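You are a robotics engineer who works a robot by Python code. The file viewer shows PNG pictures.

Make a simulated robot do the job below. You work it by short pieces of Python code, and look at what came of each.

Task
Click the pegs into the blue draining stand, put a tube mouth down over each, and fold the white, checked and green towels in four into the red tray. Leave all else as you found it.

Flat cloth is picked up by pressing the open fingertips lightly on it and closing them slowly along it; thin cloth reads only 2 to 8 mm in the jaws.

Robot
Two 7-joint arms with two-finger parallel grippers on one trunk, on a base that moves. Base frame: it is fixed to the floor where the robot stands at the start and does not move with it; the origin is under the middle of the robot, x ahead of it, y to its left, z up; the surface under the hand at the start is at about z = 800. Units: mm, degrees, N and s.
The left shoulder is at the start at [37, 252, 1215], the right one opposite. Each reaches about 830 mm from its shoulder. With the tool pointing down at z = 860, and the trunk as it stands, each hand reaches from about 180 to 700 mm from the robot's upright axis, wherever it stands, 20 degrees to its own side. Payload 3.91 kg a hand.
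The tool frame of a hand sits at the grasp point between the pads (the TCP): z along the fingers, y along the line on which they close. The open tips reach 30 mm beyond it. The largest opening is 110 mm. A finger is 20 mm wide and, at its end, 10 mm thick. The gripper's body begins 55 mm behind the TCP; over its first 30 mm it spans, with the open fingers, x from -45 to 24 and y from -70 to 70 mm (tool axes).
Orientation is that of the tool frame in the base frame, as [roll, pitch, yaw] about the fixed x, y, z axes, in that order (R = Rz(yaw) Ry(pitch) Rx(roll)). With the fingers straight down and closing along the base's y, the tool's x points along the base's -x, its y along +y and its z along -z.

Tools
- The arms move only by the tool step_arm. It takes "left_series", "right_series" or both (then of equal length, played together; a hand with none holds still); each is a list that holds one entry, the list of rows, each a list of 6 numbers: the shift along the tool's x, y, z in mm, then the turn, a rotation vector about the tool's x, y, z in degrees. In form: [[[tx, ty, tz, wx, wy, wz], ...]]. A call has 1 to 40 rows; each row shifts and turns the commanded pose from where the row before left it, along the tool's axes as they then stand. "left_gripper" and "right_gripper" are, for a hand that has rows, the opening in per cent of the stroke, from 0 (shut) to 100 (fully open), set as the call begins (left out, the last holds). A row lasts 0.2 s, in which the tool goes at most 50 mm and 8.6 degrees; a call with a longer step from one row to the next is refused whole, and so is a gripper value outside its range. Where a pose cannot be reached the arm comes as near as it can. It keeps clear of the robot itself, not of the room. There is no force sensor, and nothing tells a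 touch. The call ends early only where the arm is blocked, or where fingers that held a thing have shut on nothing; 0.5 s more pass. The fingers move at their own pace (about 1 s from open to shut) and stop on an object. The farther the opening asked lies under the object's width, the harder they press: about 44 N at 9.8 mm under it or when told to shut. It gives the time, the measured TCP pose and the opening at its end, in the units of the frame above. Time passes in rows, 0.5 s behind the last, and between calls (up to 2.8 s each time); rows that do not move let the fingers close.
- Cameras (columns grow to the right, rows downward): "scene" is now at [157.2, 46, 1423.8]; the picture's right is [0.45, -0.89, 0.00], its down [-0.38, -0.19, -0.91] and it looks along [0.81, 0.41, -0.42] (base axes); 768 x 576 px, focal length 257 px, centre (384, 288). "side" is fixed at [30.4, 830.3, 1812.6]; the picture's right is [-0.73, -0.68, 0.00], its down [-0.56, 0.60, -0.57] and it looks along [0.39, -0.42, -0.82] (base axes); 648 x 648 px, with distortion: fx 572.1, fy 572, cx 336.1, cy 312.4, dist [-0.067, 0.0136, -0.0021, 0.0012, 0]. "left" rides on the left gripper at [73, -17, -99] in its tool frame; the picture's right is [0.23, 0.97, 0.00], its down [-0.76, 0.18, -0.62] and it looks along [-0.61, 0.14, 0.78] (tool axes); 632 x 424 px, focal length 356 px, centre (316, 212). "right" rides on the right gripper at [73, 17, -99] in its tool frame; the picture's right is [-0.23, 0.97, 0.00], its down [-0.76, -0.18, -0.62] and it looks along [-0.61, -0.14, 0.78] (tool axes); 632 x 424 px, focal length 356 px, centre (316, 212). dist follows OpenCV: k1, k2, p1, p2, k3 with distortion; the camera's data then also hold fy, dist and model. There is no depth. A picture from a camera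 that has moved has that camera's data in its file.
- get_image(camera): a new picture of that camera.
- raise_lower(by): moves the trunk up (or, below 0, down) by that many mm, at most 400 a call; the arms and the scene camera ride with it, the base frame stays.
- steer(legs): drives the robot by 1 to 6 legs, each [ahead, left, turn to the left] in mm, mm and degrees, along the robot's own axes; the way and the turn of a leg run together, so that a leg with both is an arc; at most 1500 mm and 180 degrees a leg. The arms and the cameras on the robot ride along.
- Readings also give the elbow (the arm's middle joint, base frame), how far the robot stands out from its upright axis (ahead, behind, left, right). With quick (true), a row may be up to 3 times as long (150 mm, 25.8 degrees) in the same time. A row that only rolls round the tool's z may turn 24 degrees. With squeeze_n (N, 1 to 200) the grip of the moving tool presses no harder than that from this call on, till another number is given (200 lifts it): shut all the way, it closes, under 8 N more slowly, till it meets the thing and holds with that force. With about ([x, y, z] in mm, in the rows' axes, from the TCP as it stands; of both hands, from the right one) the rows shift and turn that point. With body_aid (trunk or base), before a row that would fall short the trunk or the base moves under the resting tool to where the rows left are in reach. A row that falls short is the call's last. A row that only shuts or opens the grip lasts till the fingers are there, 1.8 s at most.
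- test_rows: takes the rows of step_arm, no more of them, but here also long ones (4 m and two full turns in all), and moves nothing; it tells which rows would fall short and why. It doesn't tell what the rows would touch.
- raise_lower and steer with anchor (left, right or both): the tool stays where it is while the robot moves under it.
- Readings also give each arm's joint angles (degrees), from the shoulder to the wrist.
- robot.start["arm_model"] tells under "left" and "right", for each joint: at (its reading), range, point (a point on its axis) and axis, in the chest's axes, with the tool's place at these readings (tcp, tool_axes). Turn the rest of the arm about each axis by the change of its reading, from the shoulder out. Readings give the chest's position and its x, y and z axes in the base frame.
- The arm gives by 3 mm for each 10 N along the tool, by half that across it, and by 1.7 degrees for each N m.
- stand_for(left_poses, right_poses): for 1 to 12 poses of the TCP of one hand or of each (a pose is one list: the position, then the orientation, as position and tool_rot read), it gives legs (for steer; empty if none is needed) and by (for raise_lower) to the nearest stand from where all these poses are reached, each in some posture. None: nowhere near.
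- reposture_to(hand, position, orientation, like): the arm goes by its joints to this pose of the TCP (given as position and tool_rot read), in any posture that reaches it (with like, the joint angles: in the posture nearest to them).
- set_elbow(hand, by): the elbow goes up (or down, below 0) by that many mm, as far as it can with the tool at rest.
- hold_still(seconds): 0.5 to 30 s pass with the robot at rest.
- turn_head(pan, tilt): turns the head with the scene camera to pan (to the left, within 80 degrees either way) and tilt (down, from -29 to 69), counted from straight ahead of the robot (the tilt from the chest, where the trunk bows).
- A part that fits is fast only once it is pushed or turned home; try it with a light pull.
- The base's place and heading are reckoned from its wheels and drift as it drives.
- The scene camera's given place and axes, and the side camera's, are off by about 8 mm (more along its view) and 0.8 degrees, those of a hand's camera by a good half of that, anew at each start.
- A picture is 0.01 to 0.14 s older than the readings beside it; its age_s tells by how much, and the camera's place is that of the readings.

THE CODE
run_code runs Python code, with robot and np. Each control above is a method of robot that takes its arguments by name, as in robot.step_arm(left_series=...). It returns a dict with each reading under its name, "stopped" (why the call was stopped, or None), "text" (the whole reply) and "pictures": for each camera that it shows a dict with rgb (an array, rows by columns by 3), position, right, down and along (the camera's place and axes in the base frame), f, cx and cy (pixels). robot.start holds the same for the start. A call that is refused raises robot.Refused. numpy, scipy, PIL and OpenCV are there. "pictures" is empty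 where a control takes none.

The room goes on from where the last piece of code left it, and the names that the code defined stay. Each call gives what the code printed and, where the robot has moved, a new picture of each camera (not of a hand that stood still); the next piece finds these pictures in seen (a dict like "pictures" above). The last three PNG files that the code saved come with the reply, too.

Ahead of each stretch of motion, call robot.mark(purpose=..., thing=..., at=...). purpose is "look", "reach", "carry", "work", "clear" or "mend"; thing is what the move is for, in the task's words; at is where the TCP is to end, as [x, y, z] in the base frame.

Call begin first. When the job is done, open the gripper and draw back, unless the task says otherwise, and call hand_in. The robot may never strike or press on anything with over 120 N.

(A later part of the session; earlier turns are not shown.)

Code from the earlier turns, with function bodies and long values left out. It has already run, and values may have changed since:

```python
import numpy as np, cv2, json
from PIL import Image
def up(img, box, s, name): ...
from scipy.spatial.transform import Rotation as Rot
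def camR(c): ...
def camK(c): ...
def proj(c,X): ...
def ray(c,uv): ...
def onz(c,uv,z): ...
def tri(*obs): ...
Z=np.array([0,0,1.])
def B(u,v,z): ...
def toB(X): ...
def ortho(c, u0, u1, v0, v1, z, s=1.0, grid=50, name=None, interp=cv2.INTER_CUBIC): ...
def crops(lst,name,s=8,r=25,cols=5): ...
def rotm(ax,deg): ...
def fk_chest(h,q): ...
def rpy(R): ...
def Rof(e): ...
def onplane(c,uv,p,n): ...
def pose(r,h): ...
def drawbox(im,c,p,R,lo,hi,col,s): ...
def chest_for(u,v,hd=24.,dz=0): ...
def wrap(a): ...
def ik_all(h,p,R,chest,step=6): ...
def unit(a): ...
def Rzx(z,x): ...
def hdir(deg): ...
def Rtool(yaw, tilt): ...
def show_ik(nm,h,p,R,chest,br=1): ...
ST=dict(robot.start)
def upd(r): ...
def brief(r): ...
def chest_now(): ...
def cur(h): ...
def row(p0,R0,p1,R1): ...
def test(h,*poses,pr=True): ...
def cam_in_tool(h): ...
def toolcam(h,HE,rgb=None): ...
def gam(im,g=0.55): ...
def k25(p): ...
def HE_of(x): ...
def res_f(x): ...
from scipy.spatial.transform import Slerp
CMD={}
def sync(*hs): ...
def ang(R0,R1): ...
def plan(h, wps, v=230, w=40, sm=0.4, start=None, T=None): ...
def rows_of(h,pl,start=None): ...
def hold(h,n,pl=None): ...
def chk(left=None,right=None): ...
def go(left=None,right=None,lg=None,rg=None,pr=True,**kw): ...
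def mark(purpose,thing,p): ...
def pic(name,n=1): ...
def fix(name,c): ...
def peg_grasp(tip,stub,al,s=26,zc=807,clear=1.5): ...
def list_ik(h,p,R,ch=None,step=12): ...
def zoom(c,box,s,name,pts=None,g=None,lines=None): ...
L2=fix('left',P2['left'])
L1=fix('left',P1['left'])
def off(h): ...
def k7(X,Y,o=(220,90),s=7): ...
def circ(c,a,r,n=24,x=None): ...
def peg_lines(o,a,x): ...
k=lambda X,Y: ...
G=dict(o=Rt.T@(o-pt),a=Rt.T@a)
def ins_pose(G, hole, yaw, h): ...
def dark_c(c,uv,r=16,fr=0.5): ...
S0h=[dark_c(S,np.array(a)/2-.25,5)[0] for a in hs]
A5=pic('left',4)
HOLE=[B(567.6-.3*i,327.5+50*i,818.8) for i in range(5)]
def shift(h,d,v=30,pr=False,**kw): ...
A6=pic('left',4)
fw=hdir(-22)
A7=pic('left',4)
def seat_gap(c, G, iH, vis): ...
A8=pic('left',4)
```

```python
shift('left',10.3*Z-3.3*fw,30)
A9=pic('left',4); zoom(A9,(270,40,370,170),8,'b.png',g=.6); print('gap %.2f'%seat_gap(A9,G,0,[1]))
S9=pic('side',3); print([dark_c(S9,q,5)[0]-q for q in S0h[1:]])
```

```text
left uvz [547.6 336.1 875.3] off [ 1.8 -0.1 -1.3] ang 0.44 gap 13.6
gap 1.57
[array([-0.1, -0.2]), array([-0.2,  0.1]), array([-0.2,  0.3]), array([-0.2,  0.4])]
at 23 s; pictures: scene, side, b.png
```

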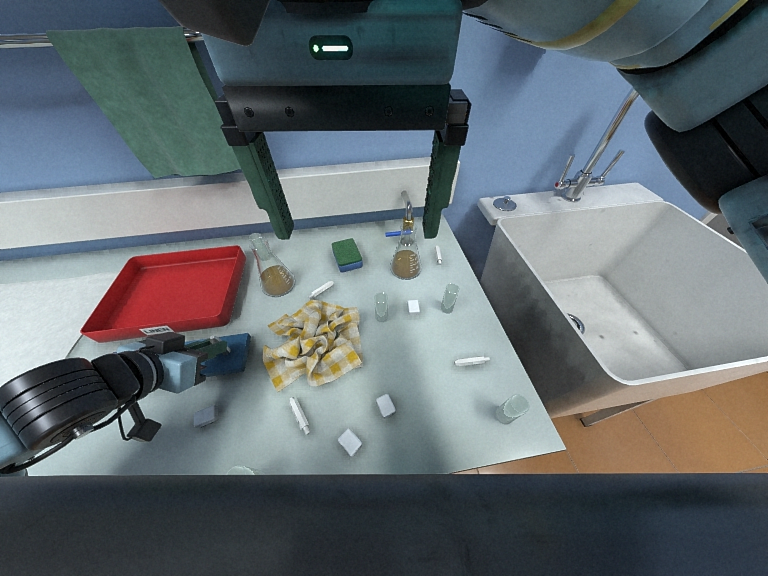

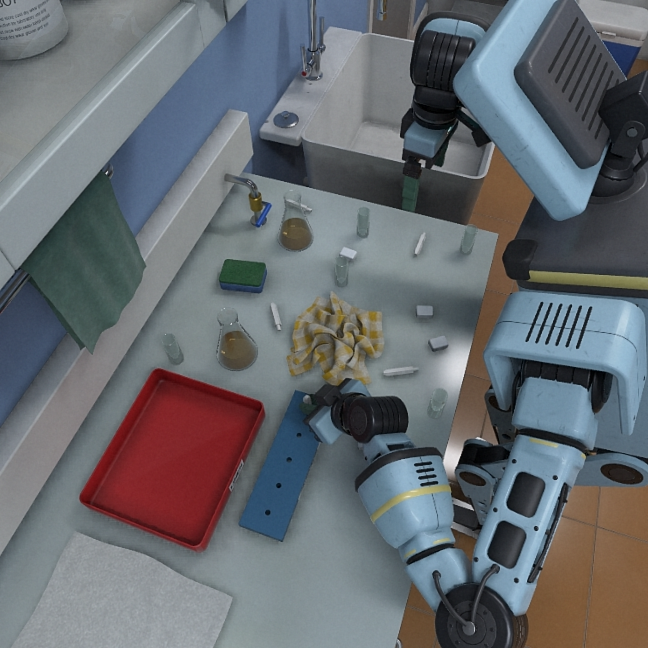

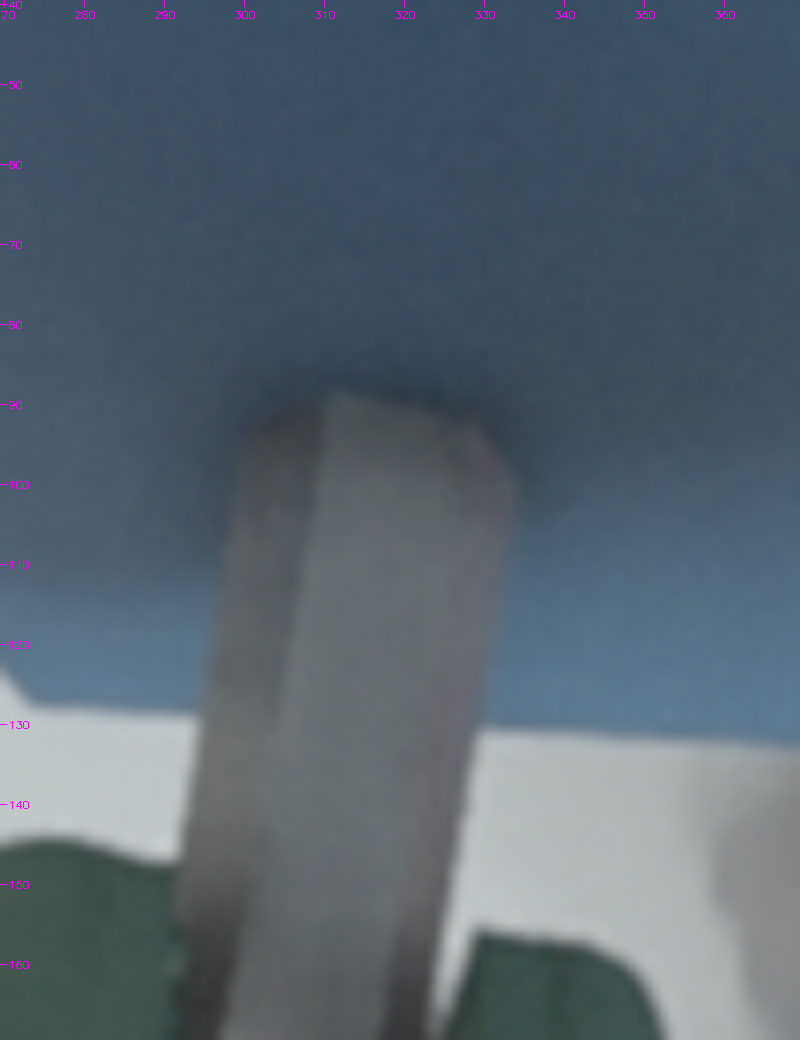

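```python
def bright_axis(c,uv0,uv1,z):
    return toB(onz(c,uv0,z))[:2],toB(onz(c,uv1,z))[:2]
print(bright_axis(L2,(261,87),(242,46.5),809),bright_axis(L1,k25((665,191)),k25((621,97)),809))
tip,stub=bright_axis(L2,(261,87),(242,46.5),809)
tip=tip+[2,3]; stub=stub+[2,3]
mark('clear','peg 1',CMD['left'][0]+40*Z)
shift('left',-2.6*Z,20)
go(left=hold('left',1),lg=32,pr=False)
pg,Rg=peg_grasp(tip,stub,45,s=30,zc=808,clear=2.3)
p,R=CMD['left']
mark('reach','peg 2',pg)
Rm=Slerp([0,1],Rot.from_matrix([R,Rg]))(.5).as_matrix()
pl=plan('left',[(p-25*R[:,2]+20*Z,R,120),((p+pg)/2+95*Z,Rm),(pg+50*Z,Rg)])
if chk(left=pl):
    go(left=pl,lg=36)
    A1=pic('left',4); zA=zoom(A1,(220,60,400,260),6,'a.png')
```

```text
(array([453.2, 190.3]), array([390.2, 161.2])) (array([453.7, 191.5]), array([391.7, 161.9]))
left uvz [547.3 336.  873.3] off [ 1.5 -0.3 -0.7] ang 0.42 gap 13.6
test(17 rows): left hand would fall short: row 3, 4 (row 3: joint 4 at its end (1 is at the shoulder); short by 5.0 mm and 1.0 degrees; another posture of the arm reaches the last pose; with body_aid the robot looks for a place from which the rows are in reach)
at 24 s; pictures: scene, left, side
```

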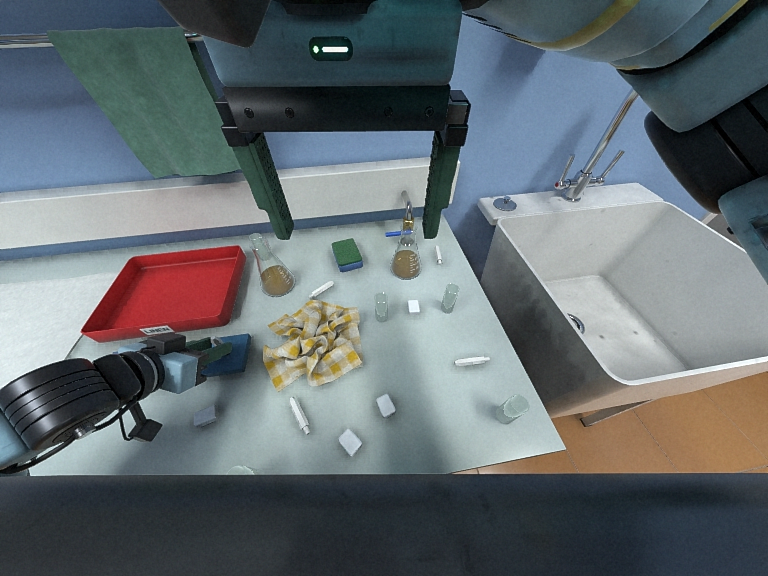

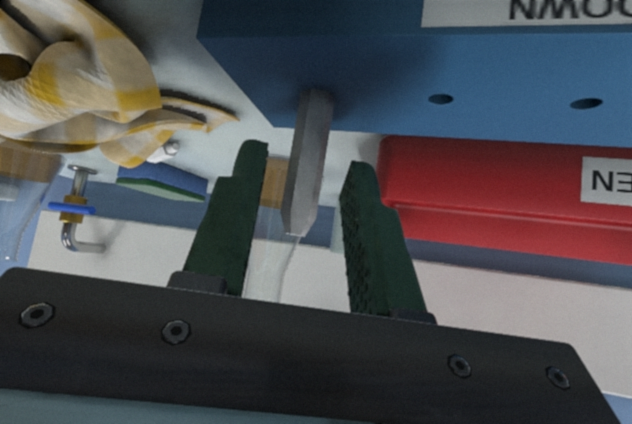

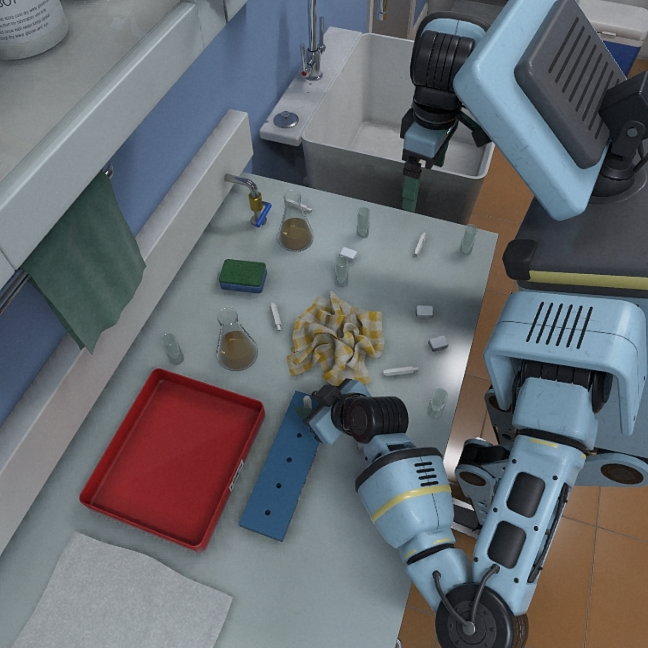

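```python
def slerp(R0,R1,t): return Slerp([0,1],Rot.from_matrix([R0,R1]))(t).as_matrix()
Rel1=pic('left',4); zoom(Rel1,(260,60,380,260),6,'b.png',g=.6)
pl=plan('left',[(p+45*Z+5*fw,slerp(R,Rg,.04),120),((p+pg)/2+95*Z,Rm),(pg+50*Z,Rg)])
if chk(left=pl):
    go(left=pl,lg=36)
    A1=pic('left',4); zA=zoom(A1,(220,60,400,260),6,'a.png')
```

```text
test(16 rows): every row is in reach
t=27.3 stopped=None
 left: uvz=[449.9 190.1 879.2] gap=35.6 q=[68, 47, -54, 112, -73, 99, -86] elb=[403. 502. 980.]
 right: uvz=[ 457.6   38.  1194.3] gap=110.0 q=[130, 4, -63, 95, -71, 115, -81] elb=[ 429. -236. 1245.]
   left meas-cmd [ 1.5 -0.  -1.4] ang 0.12
at 27 s; pictures: scene, left, side, b.png, a.png
```

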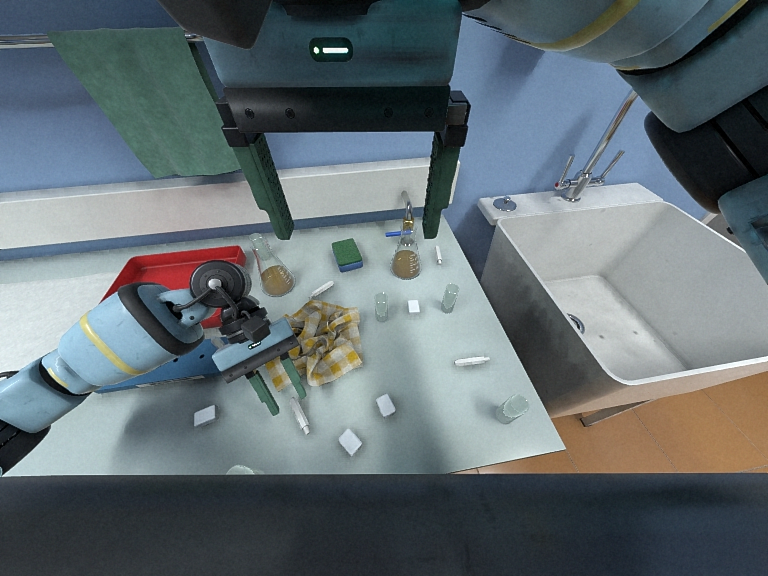

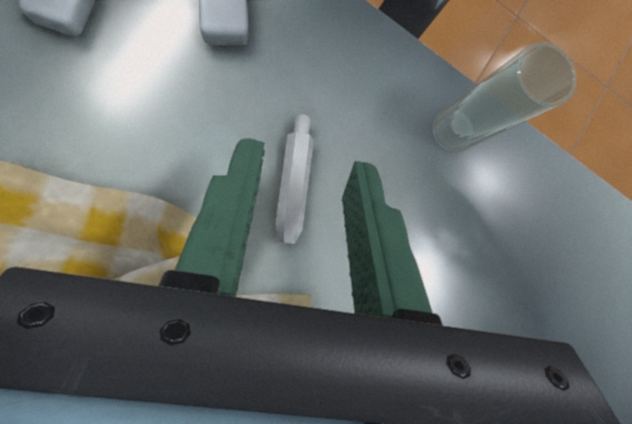

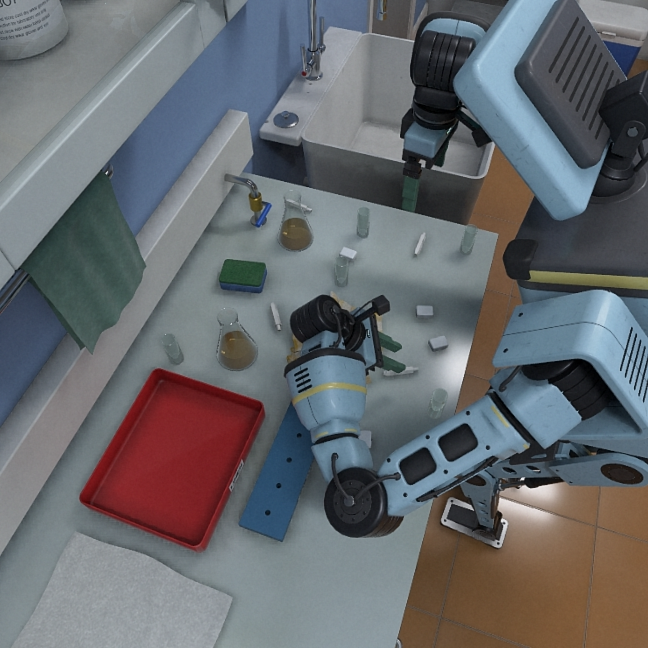

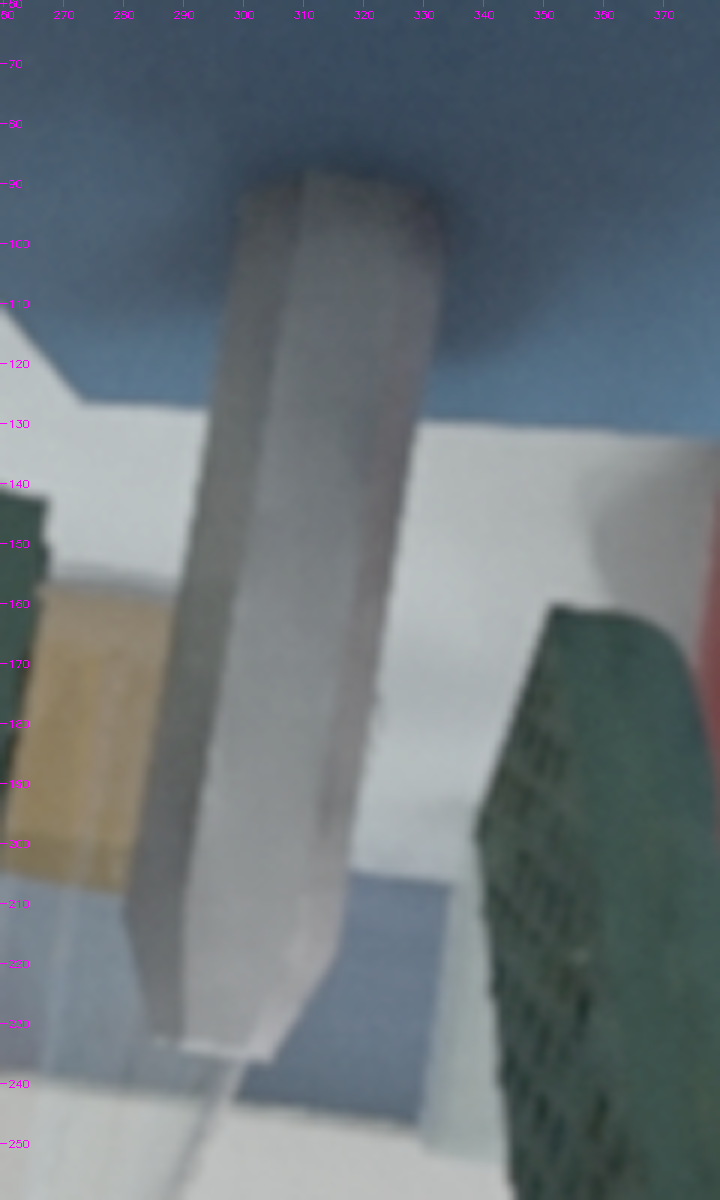

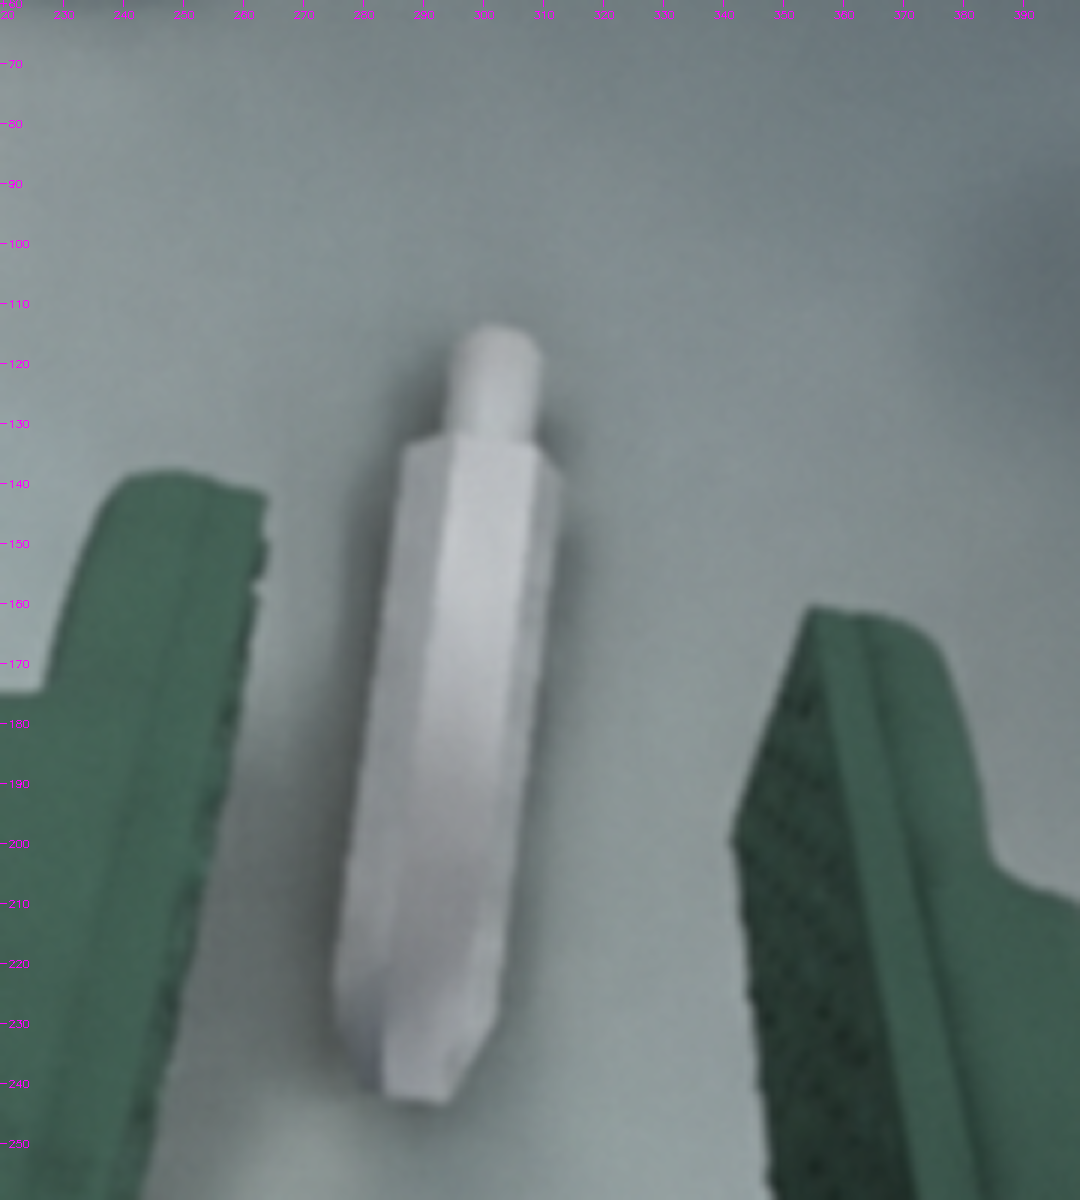

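```python
def peg_meas(c,sl,sr,tp,L=59.15):
    best=None
    for zc in np.arange(798,820,.1):
        o=(onz(c,sl,zc)+onz(c,sr,zc))/2; t=onz(c,tp,zc+3.7)-3.7*Z; e=abs(np.linalg.norm(o-t)-L)
        if best is None or e<best[0]: best=(e,zc,o,t)
    e,zc,o,t=best; print('axis z %.1f'%zc,'shoulder',toB(o),'tip',toB(t),'w %.1f'%np.linalg.norm(onz(c,sl,zc)-onz(c,sr,zc)))
    return o,t,zc
o,t,zc=peg_meas(A1,zA(403,447),zA(563,480),zA(416,1101))
zoom(A1,(420,20,600,170),6,'b.png')
def grasp45(o,t,zc,s=30,al=45,press=0.3):
    a=unit(o-t); ab=toB(a); R=Rtool(np.degrees(np.arctan2(-ab[1],-ab[0])),-al); g=t+a*s
    low=10*abs(np.sin(np.radians(al))); d=(5.8+press-low)/np.cos(np.radians(al))
    return g+(d-30)*R[:,2],R
pg,Rg=grasp45(o,t,zc); print(toB(pg))
```

```text
axis z 809.6 shoulder [403.1 167.9 809.6] tip [455.4 195.6 809.6] w 15.1
[448.5 191.9 831.8]
at 27 s; pictures: b.png
```

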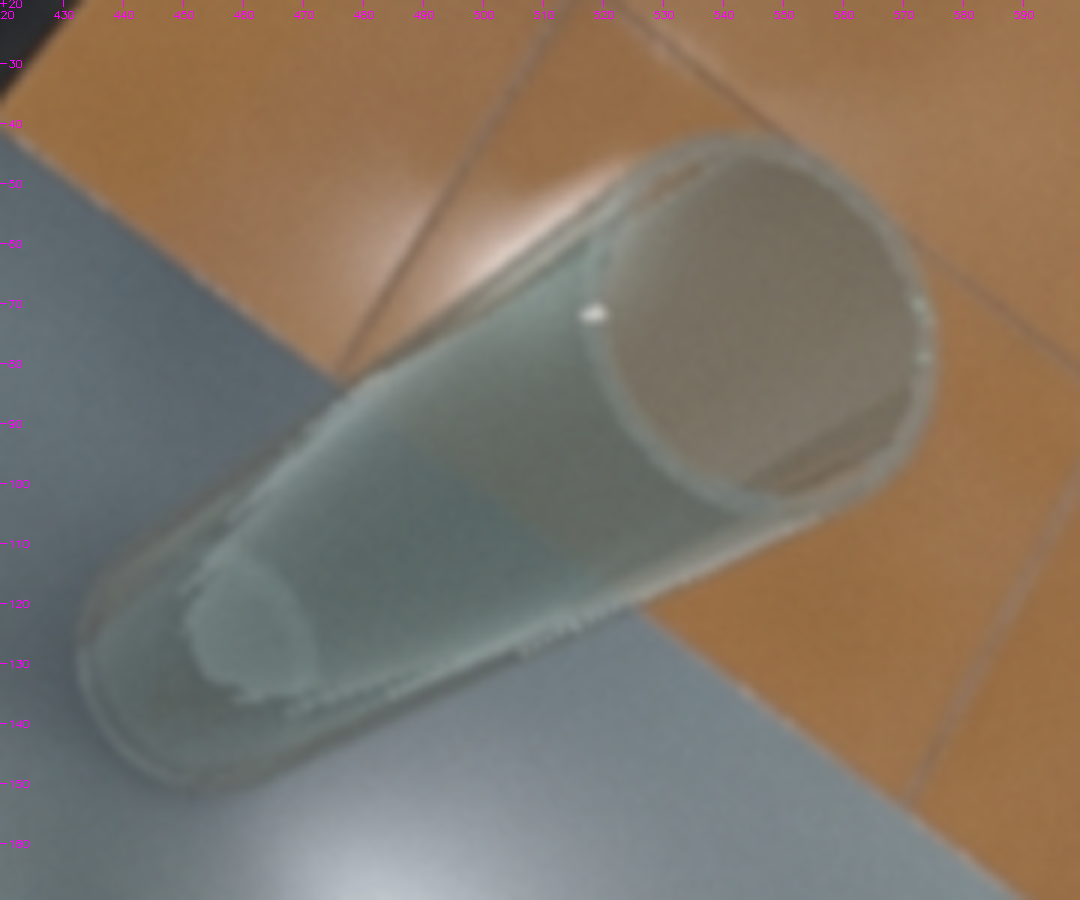

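```python
pg,Rg=grasp45(o,t,zc,press=1.2)
of=off('left')
go(left=plan('left',[(pg-of+12*Z,Rg,150),(pg-of,Rg,50)]),lg=28,pr=False); print(toB(off('left')))
go(left=hold('left',1),lg=0)
A3=pic('left',4); zA=zoom(A3,(230,50,390,260),6,'a.png')
```

```text
[ 1.1  0.  -0.4]
t=29.2 stopped=None
 left: uvz=[447.2 191.4 831.8] gap=13.6 q=[64, 48, -55, 110, -78, 94, -90] elb=[387. 506. 966.]
 right: uvz=[ 457.6   38.1 1194.3] gap=110.0 q=[130, 4, -63, 95, -71, 115, -81] elb=[ 429. -236. 1245.]
   left meas-cmd [ 1.  -0.1 -0.5] ang 0.15
at 29 s; pictures: scene, left, side, a.png
```

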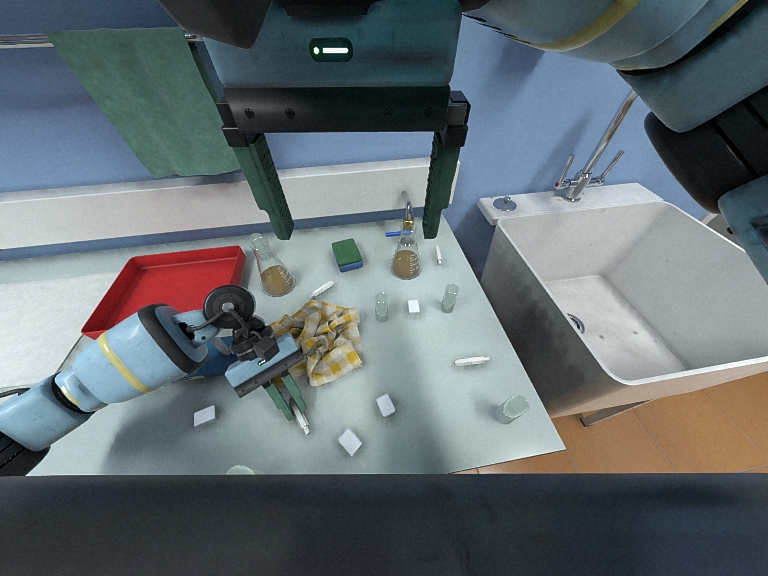

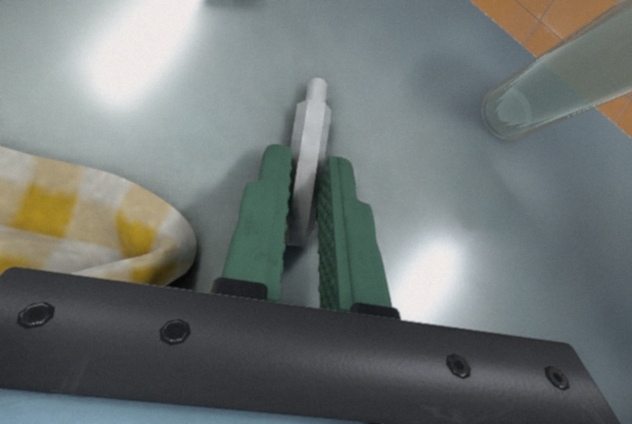

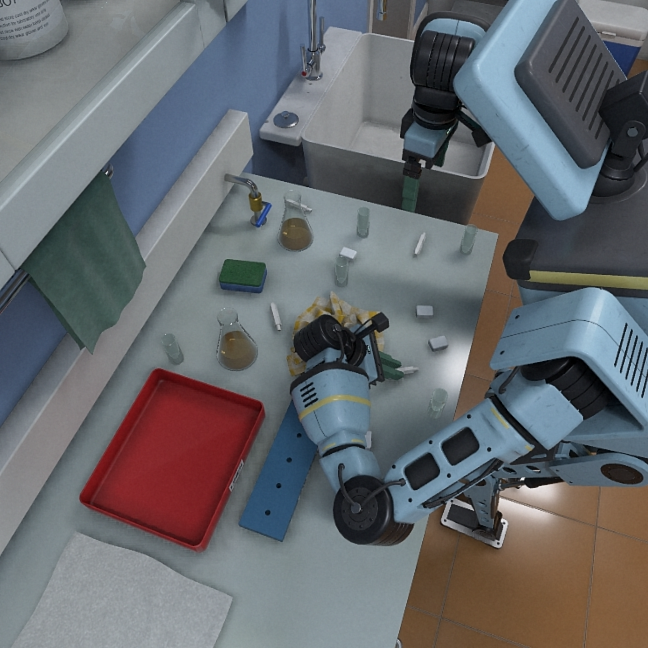

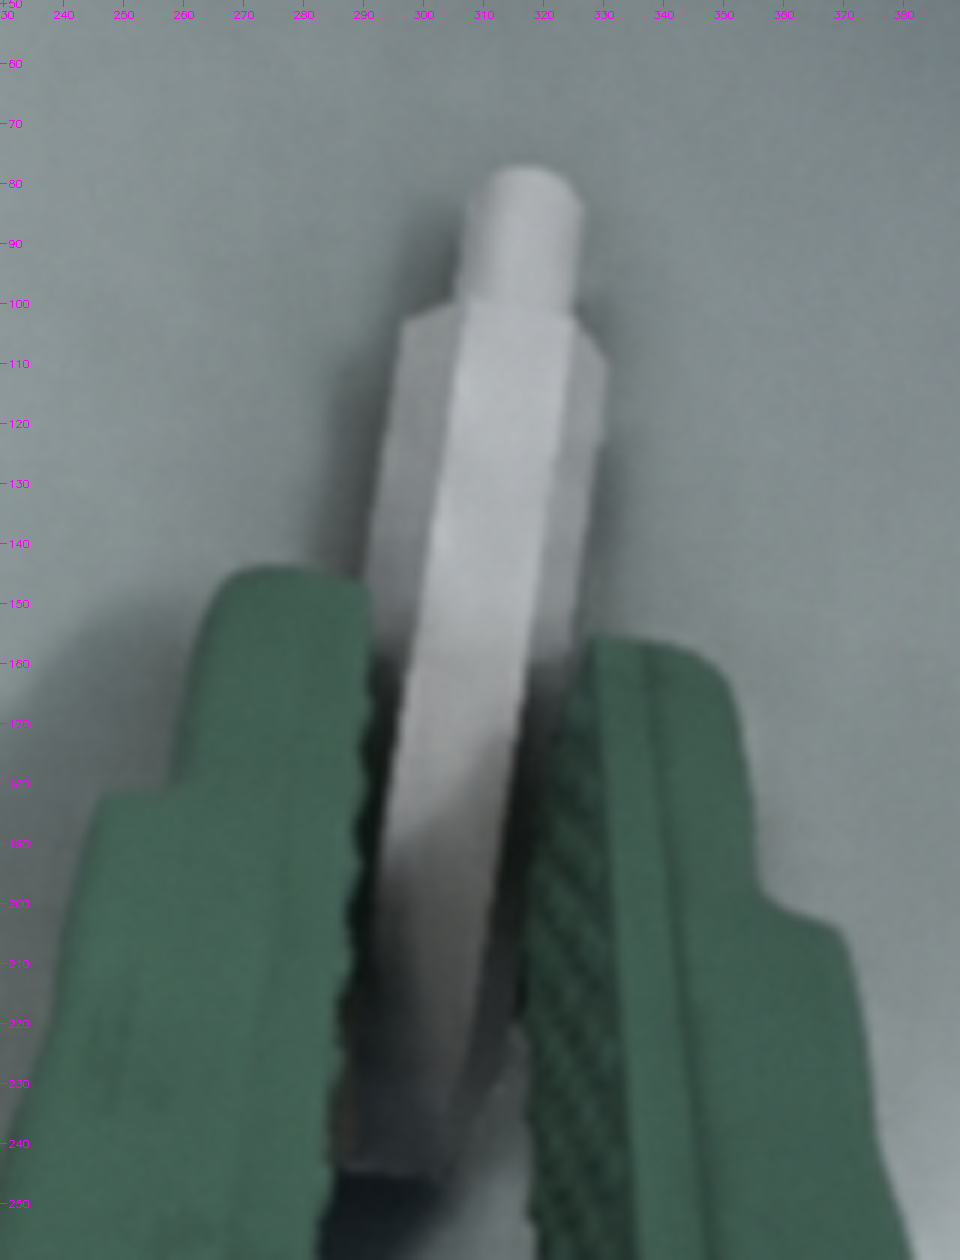

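```python
def grip_from(c,sl,sr,tp):
    o,t,zc=peg_meas(c,sl,sr,tp); pt,Rt=c['tool']
    G=dict(o=Rt.T@(o-pt),a=Rt.T@unit(o-t)); print(G['o'],G['a'].round(3).tolist()); return G
G=grip_from(A3,zA(403,322),zA(609,366),zA(393,1177))
def to_hole(i,yaw,G,nm,lift=35,top=85,extra=None):
    p1,R1=ins_pose(G,HOLE[i],yaw,11.3+8); p1=p1-B(1.1,-.2,-1); p,R=CMD['left']
    mark('carry',nm,p1)
    pl=plan('left',[(p+lift*Z,R,120),((p+p1)/2+top*Z,slerp(R,R1,.5)),(p1+35*Z,R1),(p1,R1,100)])
    return pl
def look_hole(i,G,vis):
    c=pic('left',4); pt,Rt=c['tool']
    hs_={j:dark_c(c,proj(c,HOLE[j]),14 if j==i else 22)[0] for j in vis}
    for z in (817.5,819,820.5):
        X=np.array([toB(onz(c,hs_[j],z)) for j in vis]); print(z,X[vis.index(i)],np.round(np.linalg.norm(np.diff(X,axis=0),axis=1),2),X[:,0])
    print('stub',toB(pt+Rt@(G['o']+11.3*G['a'])),'axis',toB(Rt@G['a']).round(3).tolist())
    zoom(c,(250,20,400,250),5,'a.png',g=.6,lines=peg_lines(pt+Rt@G['o'],Rt@G['a'],Rt[:,1])+[circ(H,Z,4.5) for H in HOLE])
    return c,hs_
pl=to_hole(1,-18,G,'peg 2',top=110)
if chk(left=pl):
    go(left=pl); A4,h4=look_hole(1,G,[1,2,3])
```

```text
axis z 809.7 shoulder [403.2 168.1 809.7] tip [455.  196.7 809.7] w 14.9
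[19.4 -0.9 50. ] [0.707, -0.021, 0.707]
test(18 rows): every row is in reach
t=33.3 stopped=None
 left: uvz=[547.2 383.9 888. ] gap=13.6 q=[53, 98, -61, 138, -161, 37, -108] elb=[ 248.  634. 1170.]
 right: uvz=[ 457.6   38.1 1194.3] gap=110.0 q=[130, 4, -63, 95, -71, 115, -81] elb=[ 429. -236. 1245.]
   left meas-cmd [ 1.6 -0.3 -0.2] ang 0.29
817.5 [572.9 378.5 817.5] [51.5 51.4] [572.9 572.4 572.1]
819 [570.3 379.  819. ] [50.6 50.5] [570.3 569.8 569.5]
820.5 [567.6 379.5 820.5] [49.7 49.6] [567.6 567.1 566.9]
stub [567.6 377.7 827.6] axis [-0.001, 0.003, -1.0]
at 33 s; pictures: scene, left, side, a.png
```

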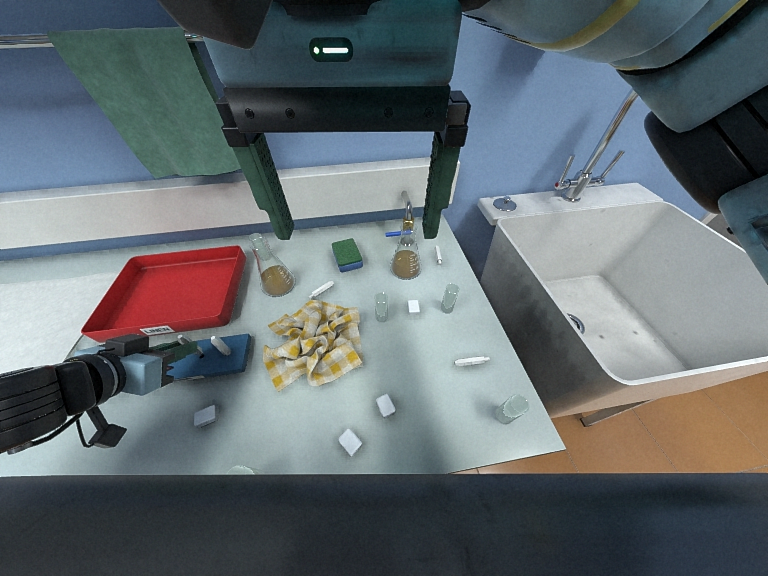

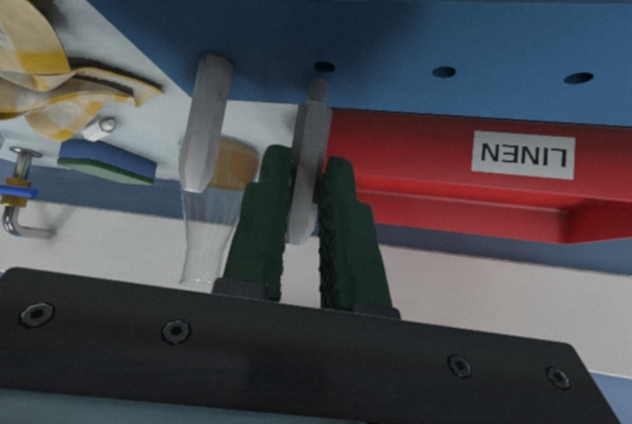

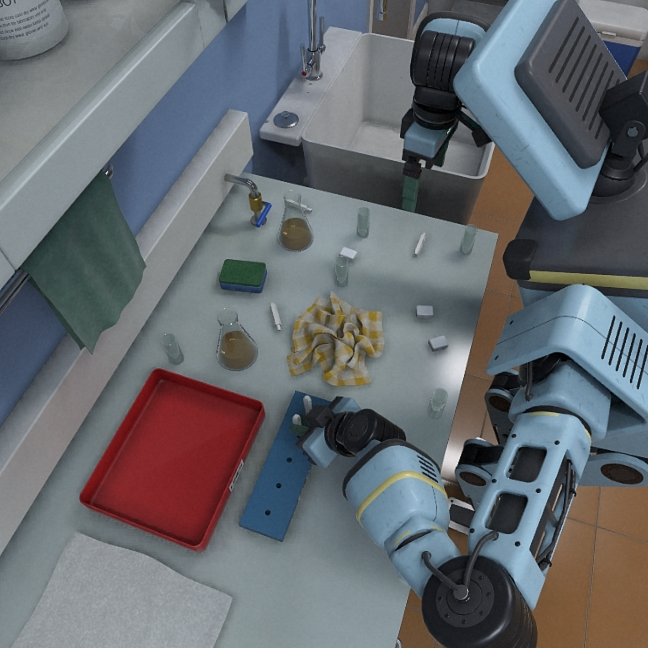

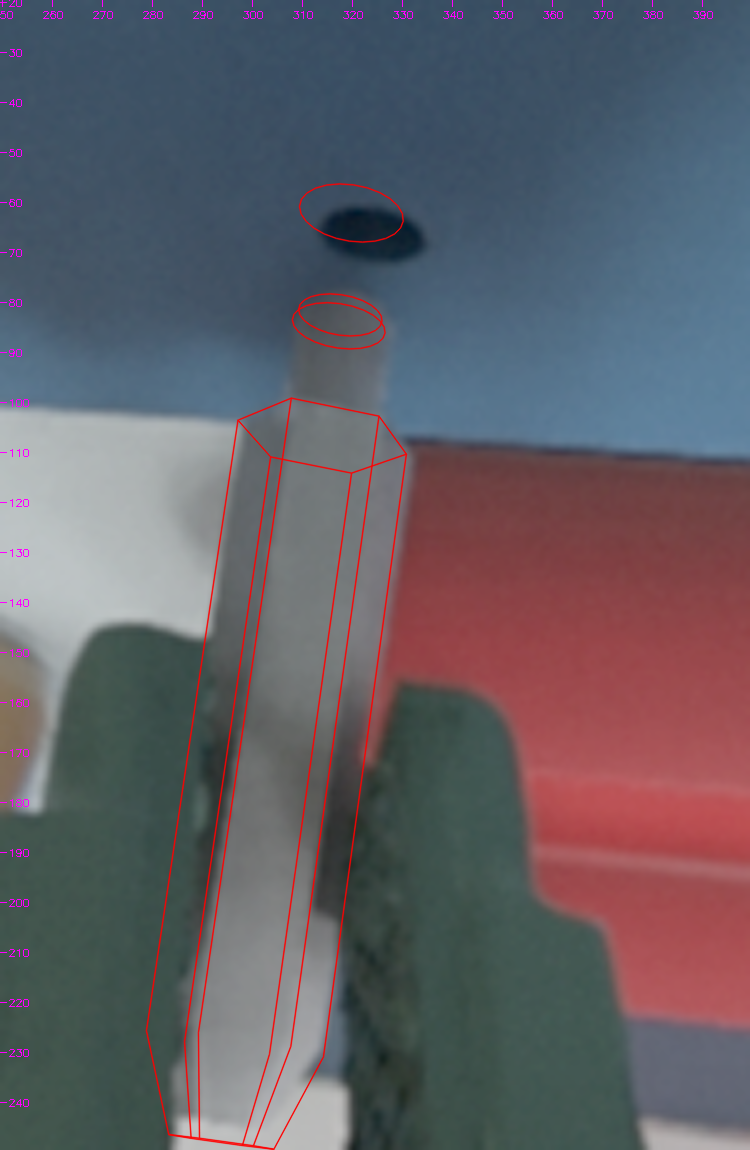

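```python
zoom(A4,(180,40,260,110),10,'c.png',g=.6)
fw=hdir(-18); p,R=CMD['left']; mark('work','peg 2',p-19*Z)
go(left=plan('left',[(p+B(1.1,1.2,-3),R,30),(p+B(1.1,1.2,-11),R,25)],sm=.2),pr=False); print(toB(off('left')))
A5=pic('left',4); zoom(A5,(270,50,370,130),10,'b.png',g=.6)
```

```text
[ 1.3 -0.5  5. ]
at 34 s; pictures: scene, left, side, c.png, b.png
```

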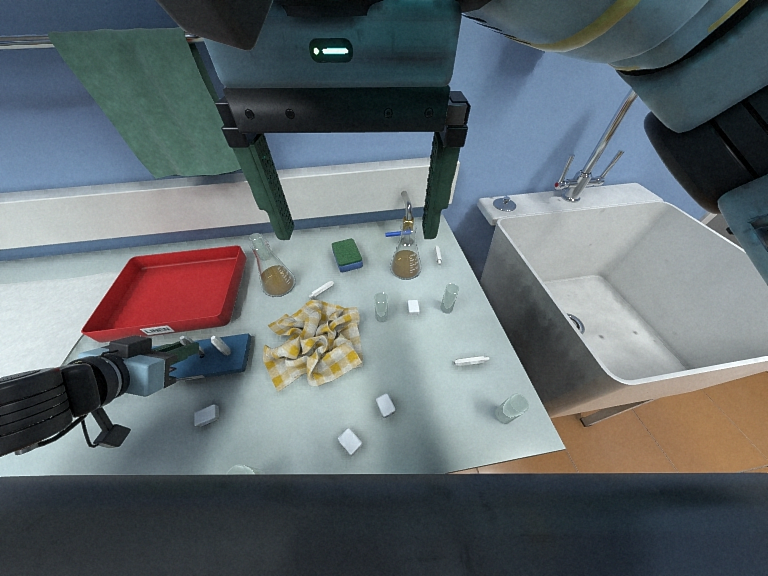

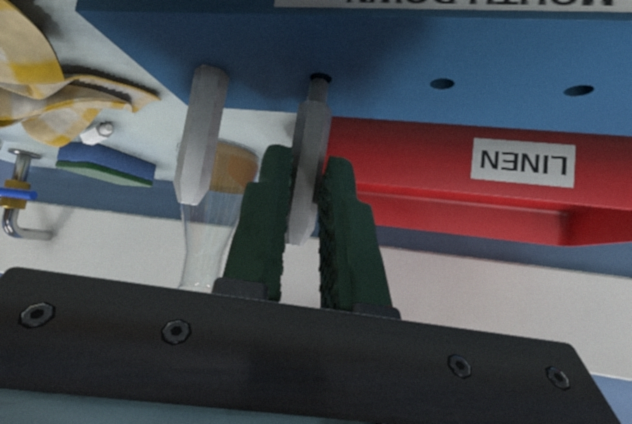

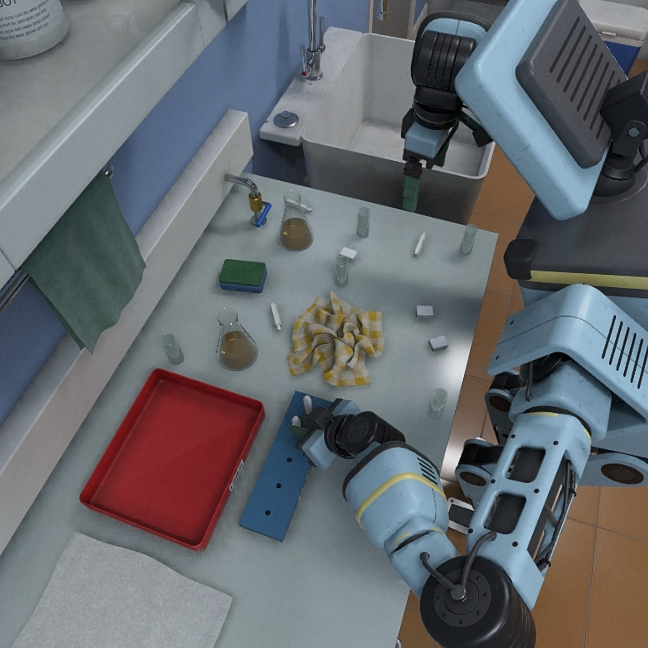

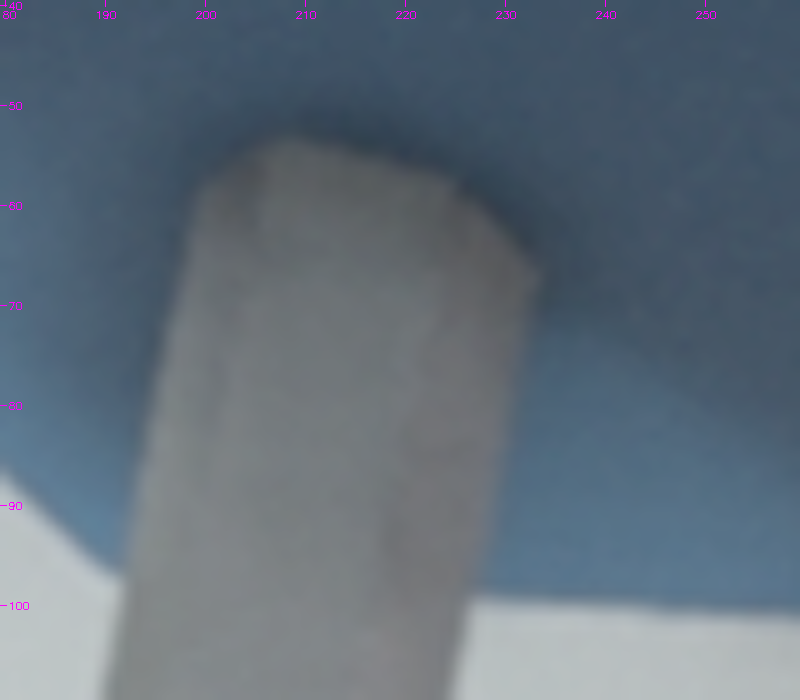

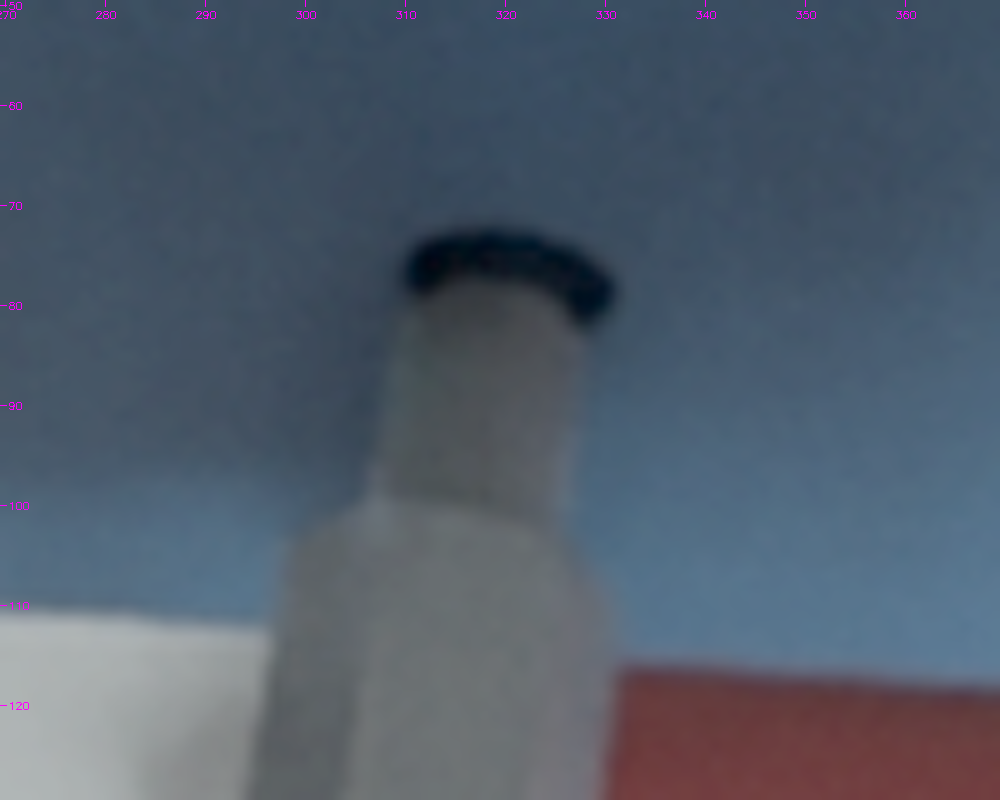

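```python
zpl=820
d=onz(A5,(320.4,77.8),zpl)-onz(A5,(318.3,81.4),zpl); print(toB(d))
mark('mend','peg 2',CMD['left'][0]+d)
p,R=CMD['left']
go(left=plan('left',[(p+6*Z,R,30),(p+6*Z+d,R,20),(p+d+2*Z,R,20)],sm=.0),pr=False); print(toB(off('left')))
A5=pic('left',4); zoom(A5,(270,50,370,130),10,'b.png',g=.6)
```

```text
[-3.3  1.4  0. ]
[ 1.6 -0.5  0.4]
at 35 s; pictures: scene, left, side, b.png
```

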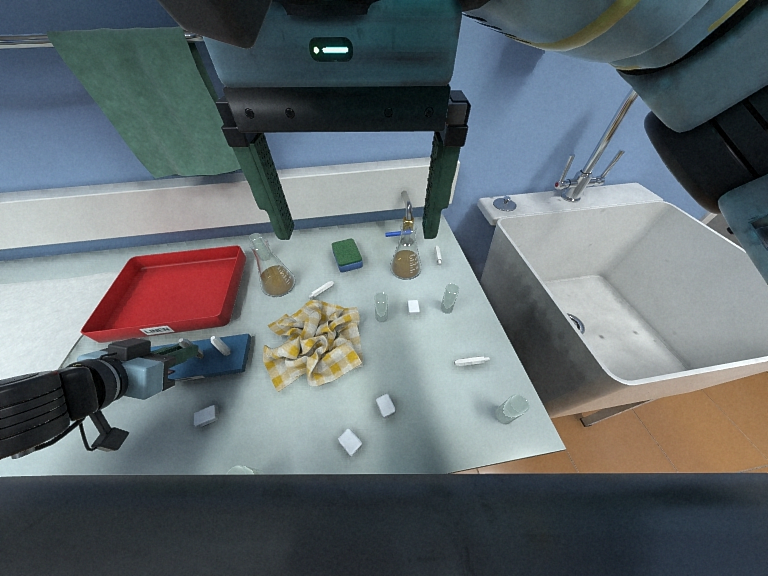

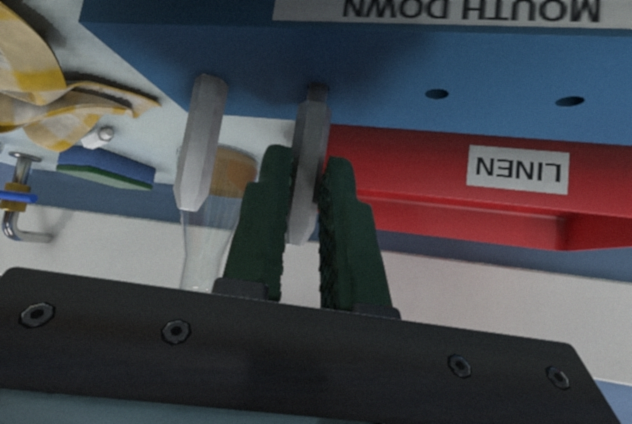

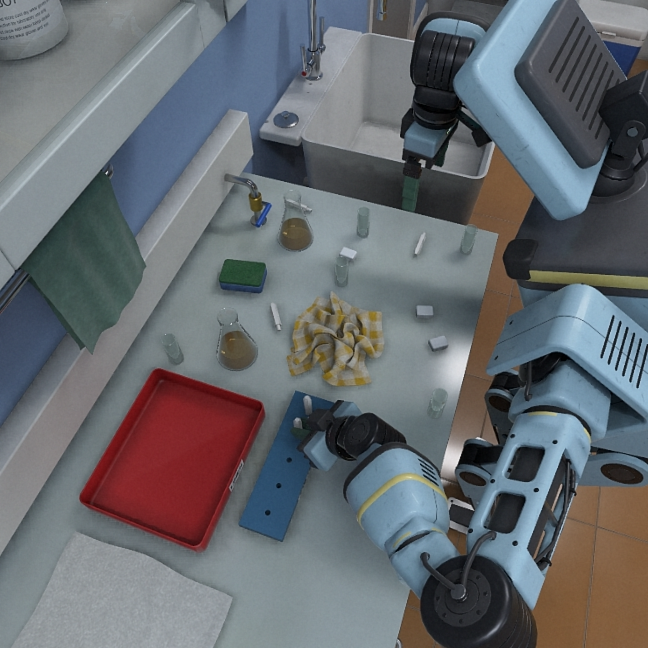

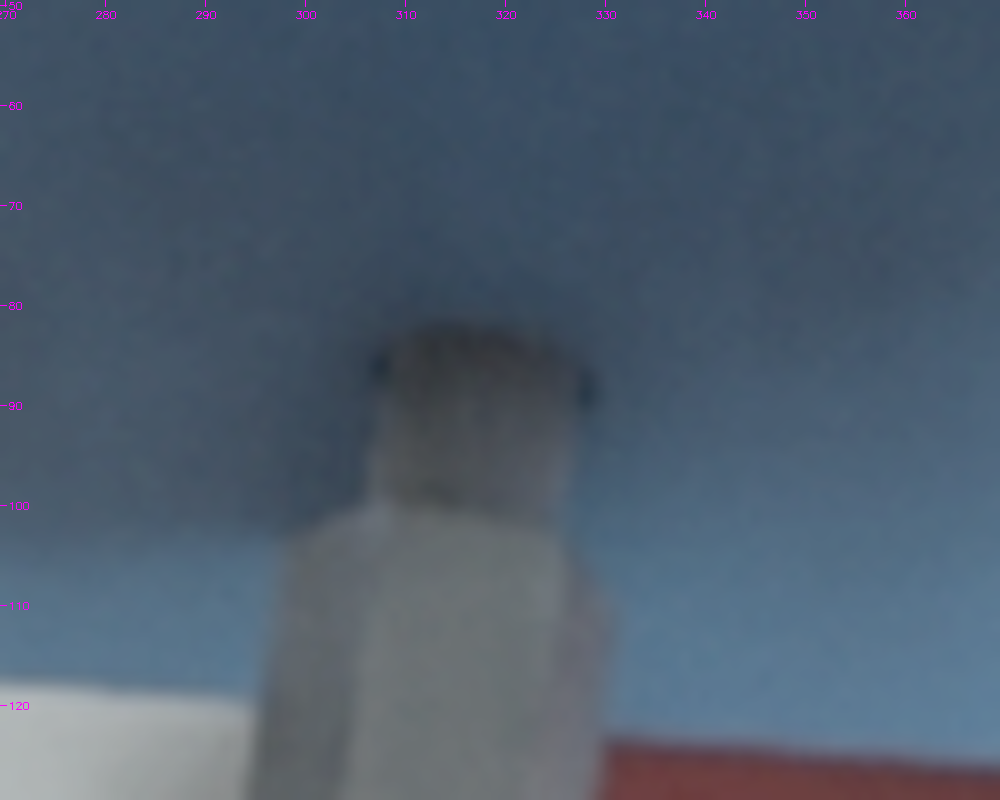

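```python
def press_pull(i,G,vis,rem,fw,h='left',k=.3):
    p,R=CMD[h]
    go(**{h:plan(h,[(p-rem*Z+k*2*fw,R,25),(p-(rem+7.5)*Z+k*7.5*fw,R,20)],sm=.2)},pr=False)
    o1=off(h); z1=cur(h)[0][2]; c1=pic(h,3); print('pressed: off',toB(o1),'z',z1,'gap %.2f'%seat_gap(c1,G,i,vis) if vis else '')
    return c1,o1
def pull(i,G,vis,o1,fw,h='left',k=.3,up=2.2):
    dz=o1[2]+0.5
    p,R=CMD[h]; go(**{h:plan(h,[(p+(dz+up)*Z-k*7.5*fw,R,30)],sm=.0)},pr=False)
    c2=pic(h,3); print('pulled: off',toB(off(h)),'z',cur(h)[0][2],'gap %.2f'%seat_gap(c2,G,i,vis) if vis else ''); return c2
def pair(c1,c2,box,s,name,g=.6):
    x0,y0,x1,y1=box
    Image.fromarray(np.hstack([cv2.resize(gam(c['rgb'][y0:y1,x0:x1],g),None,fx=s,fy=s,interpolation=cv2.INTER_CUBIC) for c in (c1,c2)])).save(name)
mark('work','peg 2',CMD['left'][0]-9*Z)
c1,o1=press_pull(1,G,[2],8.7,fw)
if o1[2]<10:
    c2=pull(1,G,[2],o1,fw); pair(c1,c2,(260,70,380,160),7,'a.png')
```

```text
pressed: off [-0.5  0.1  6.5] z 869.5 gap 0.05
pulled: off [ 2.   0.7 -1.9] z 870.3 gap 0.24
at 37 s; pictures: scene, left, side, a.png
```

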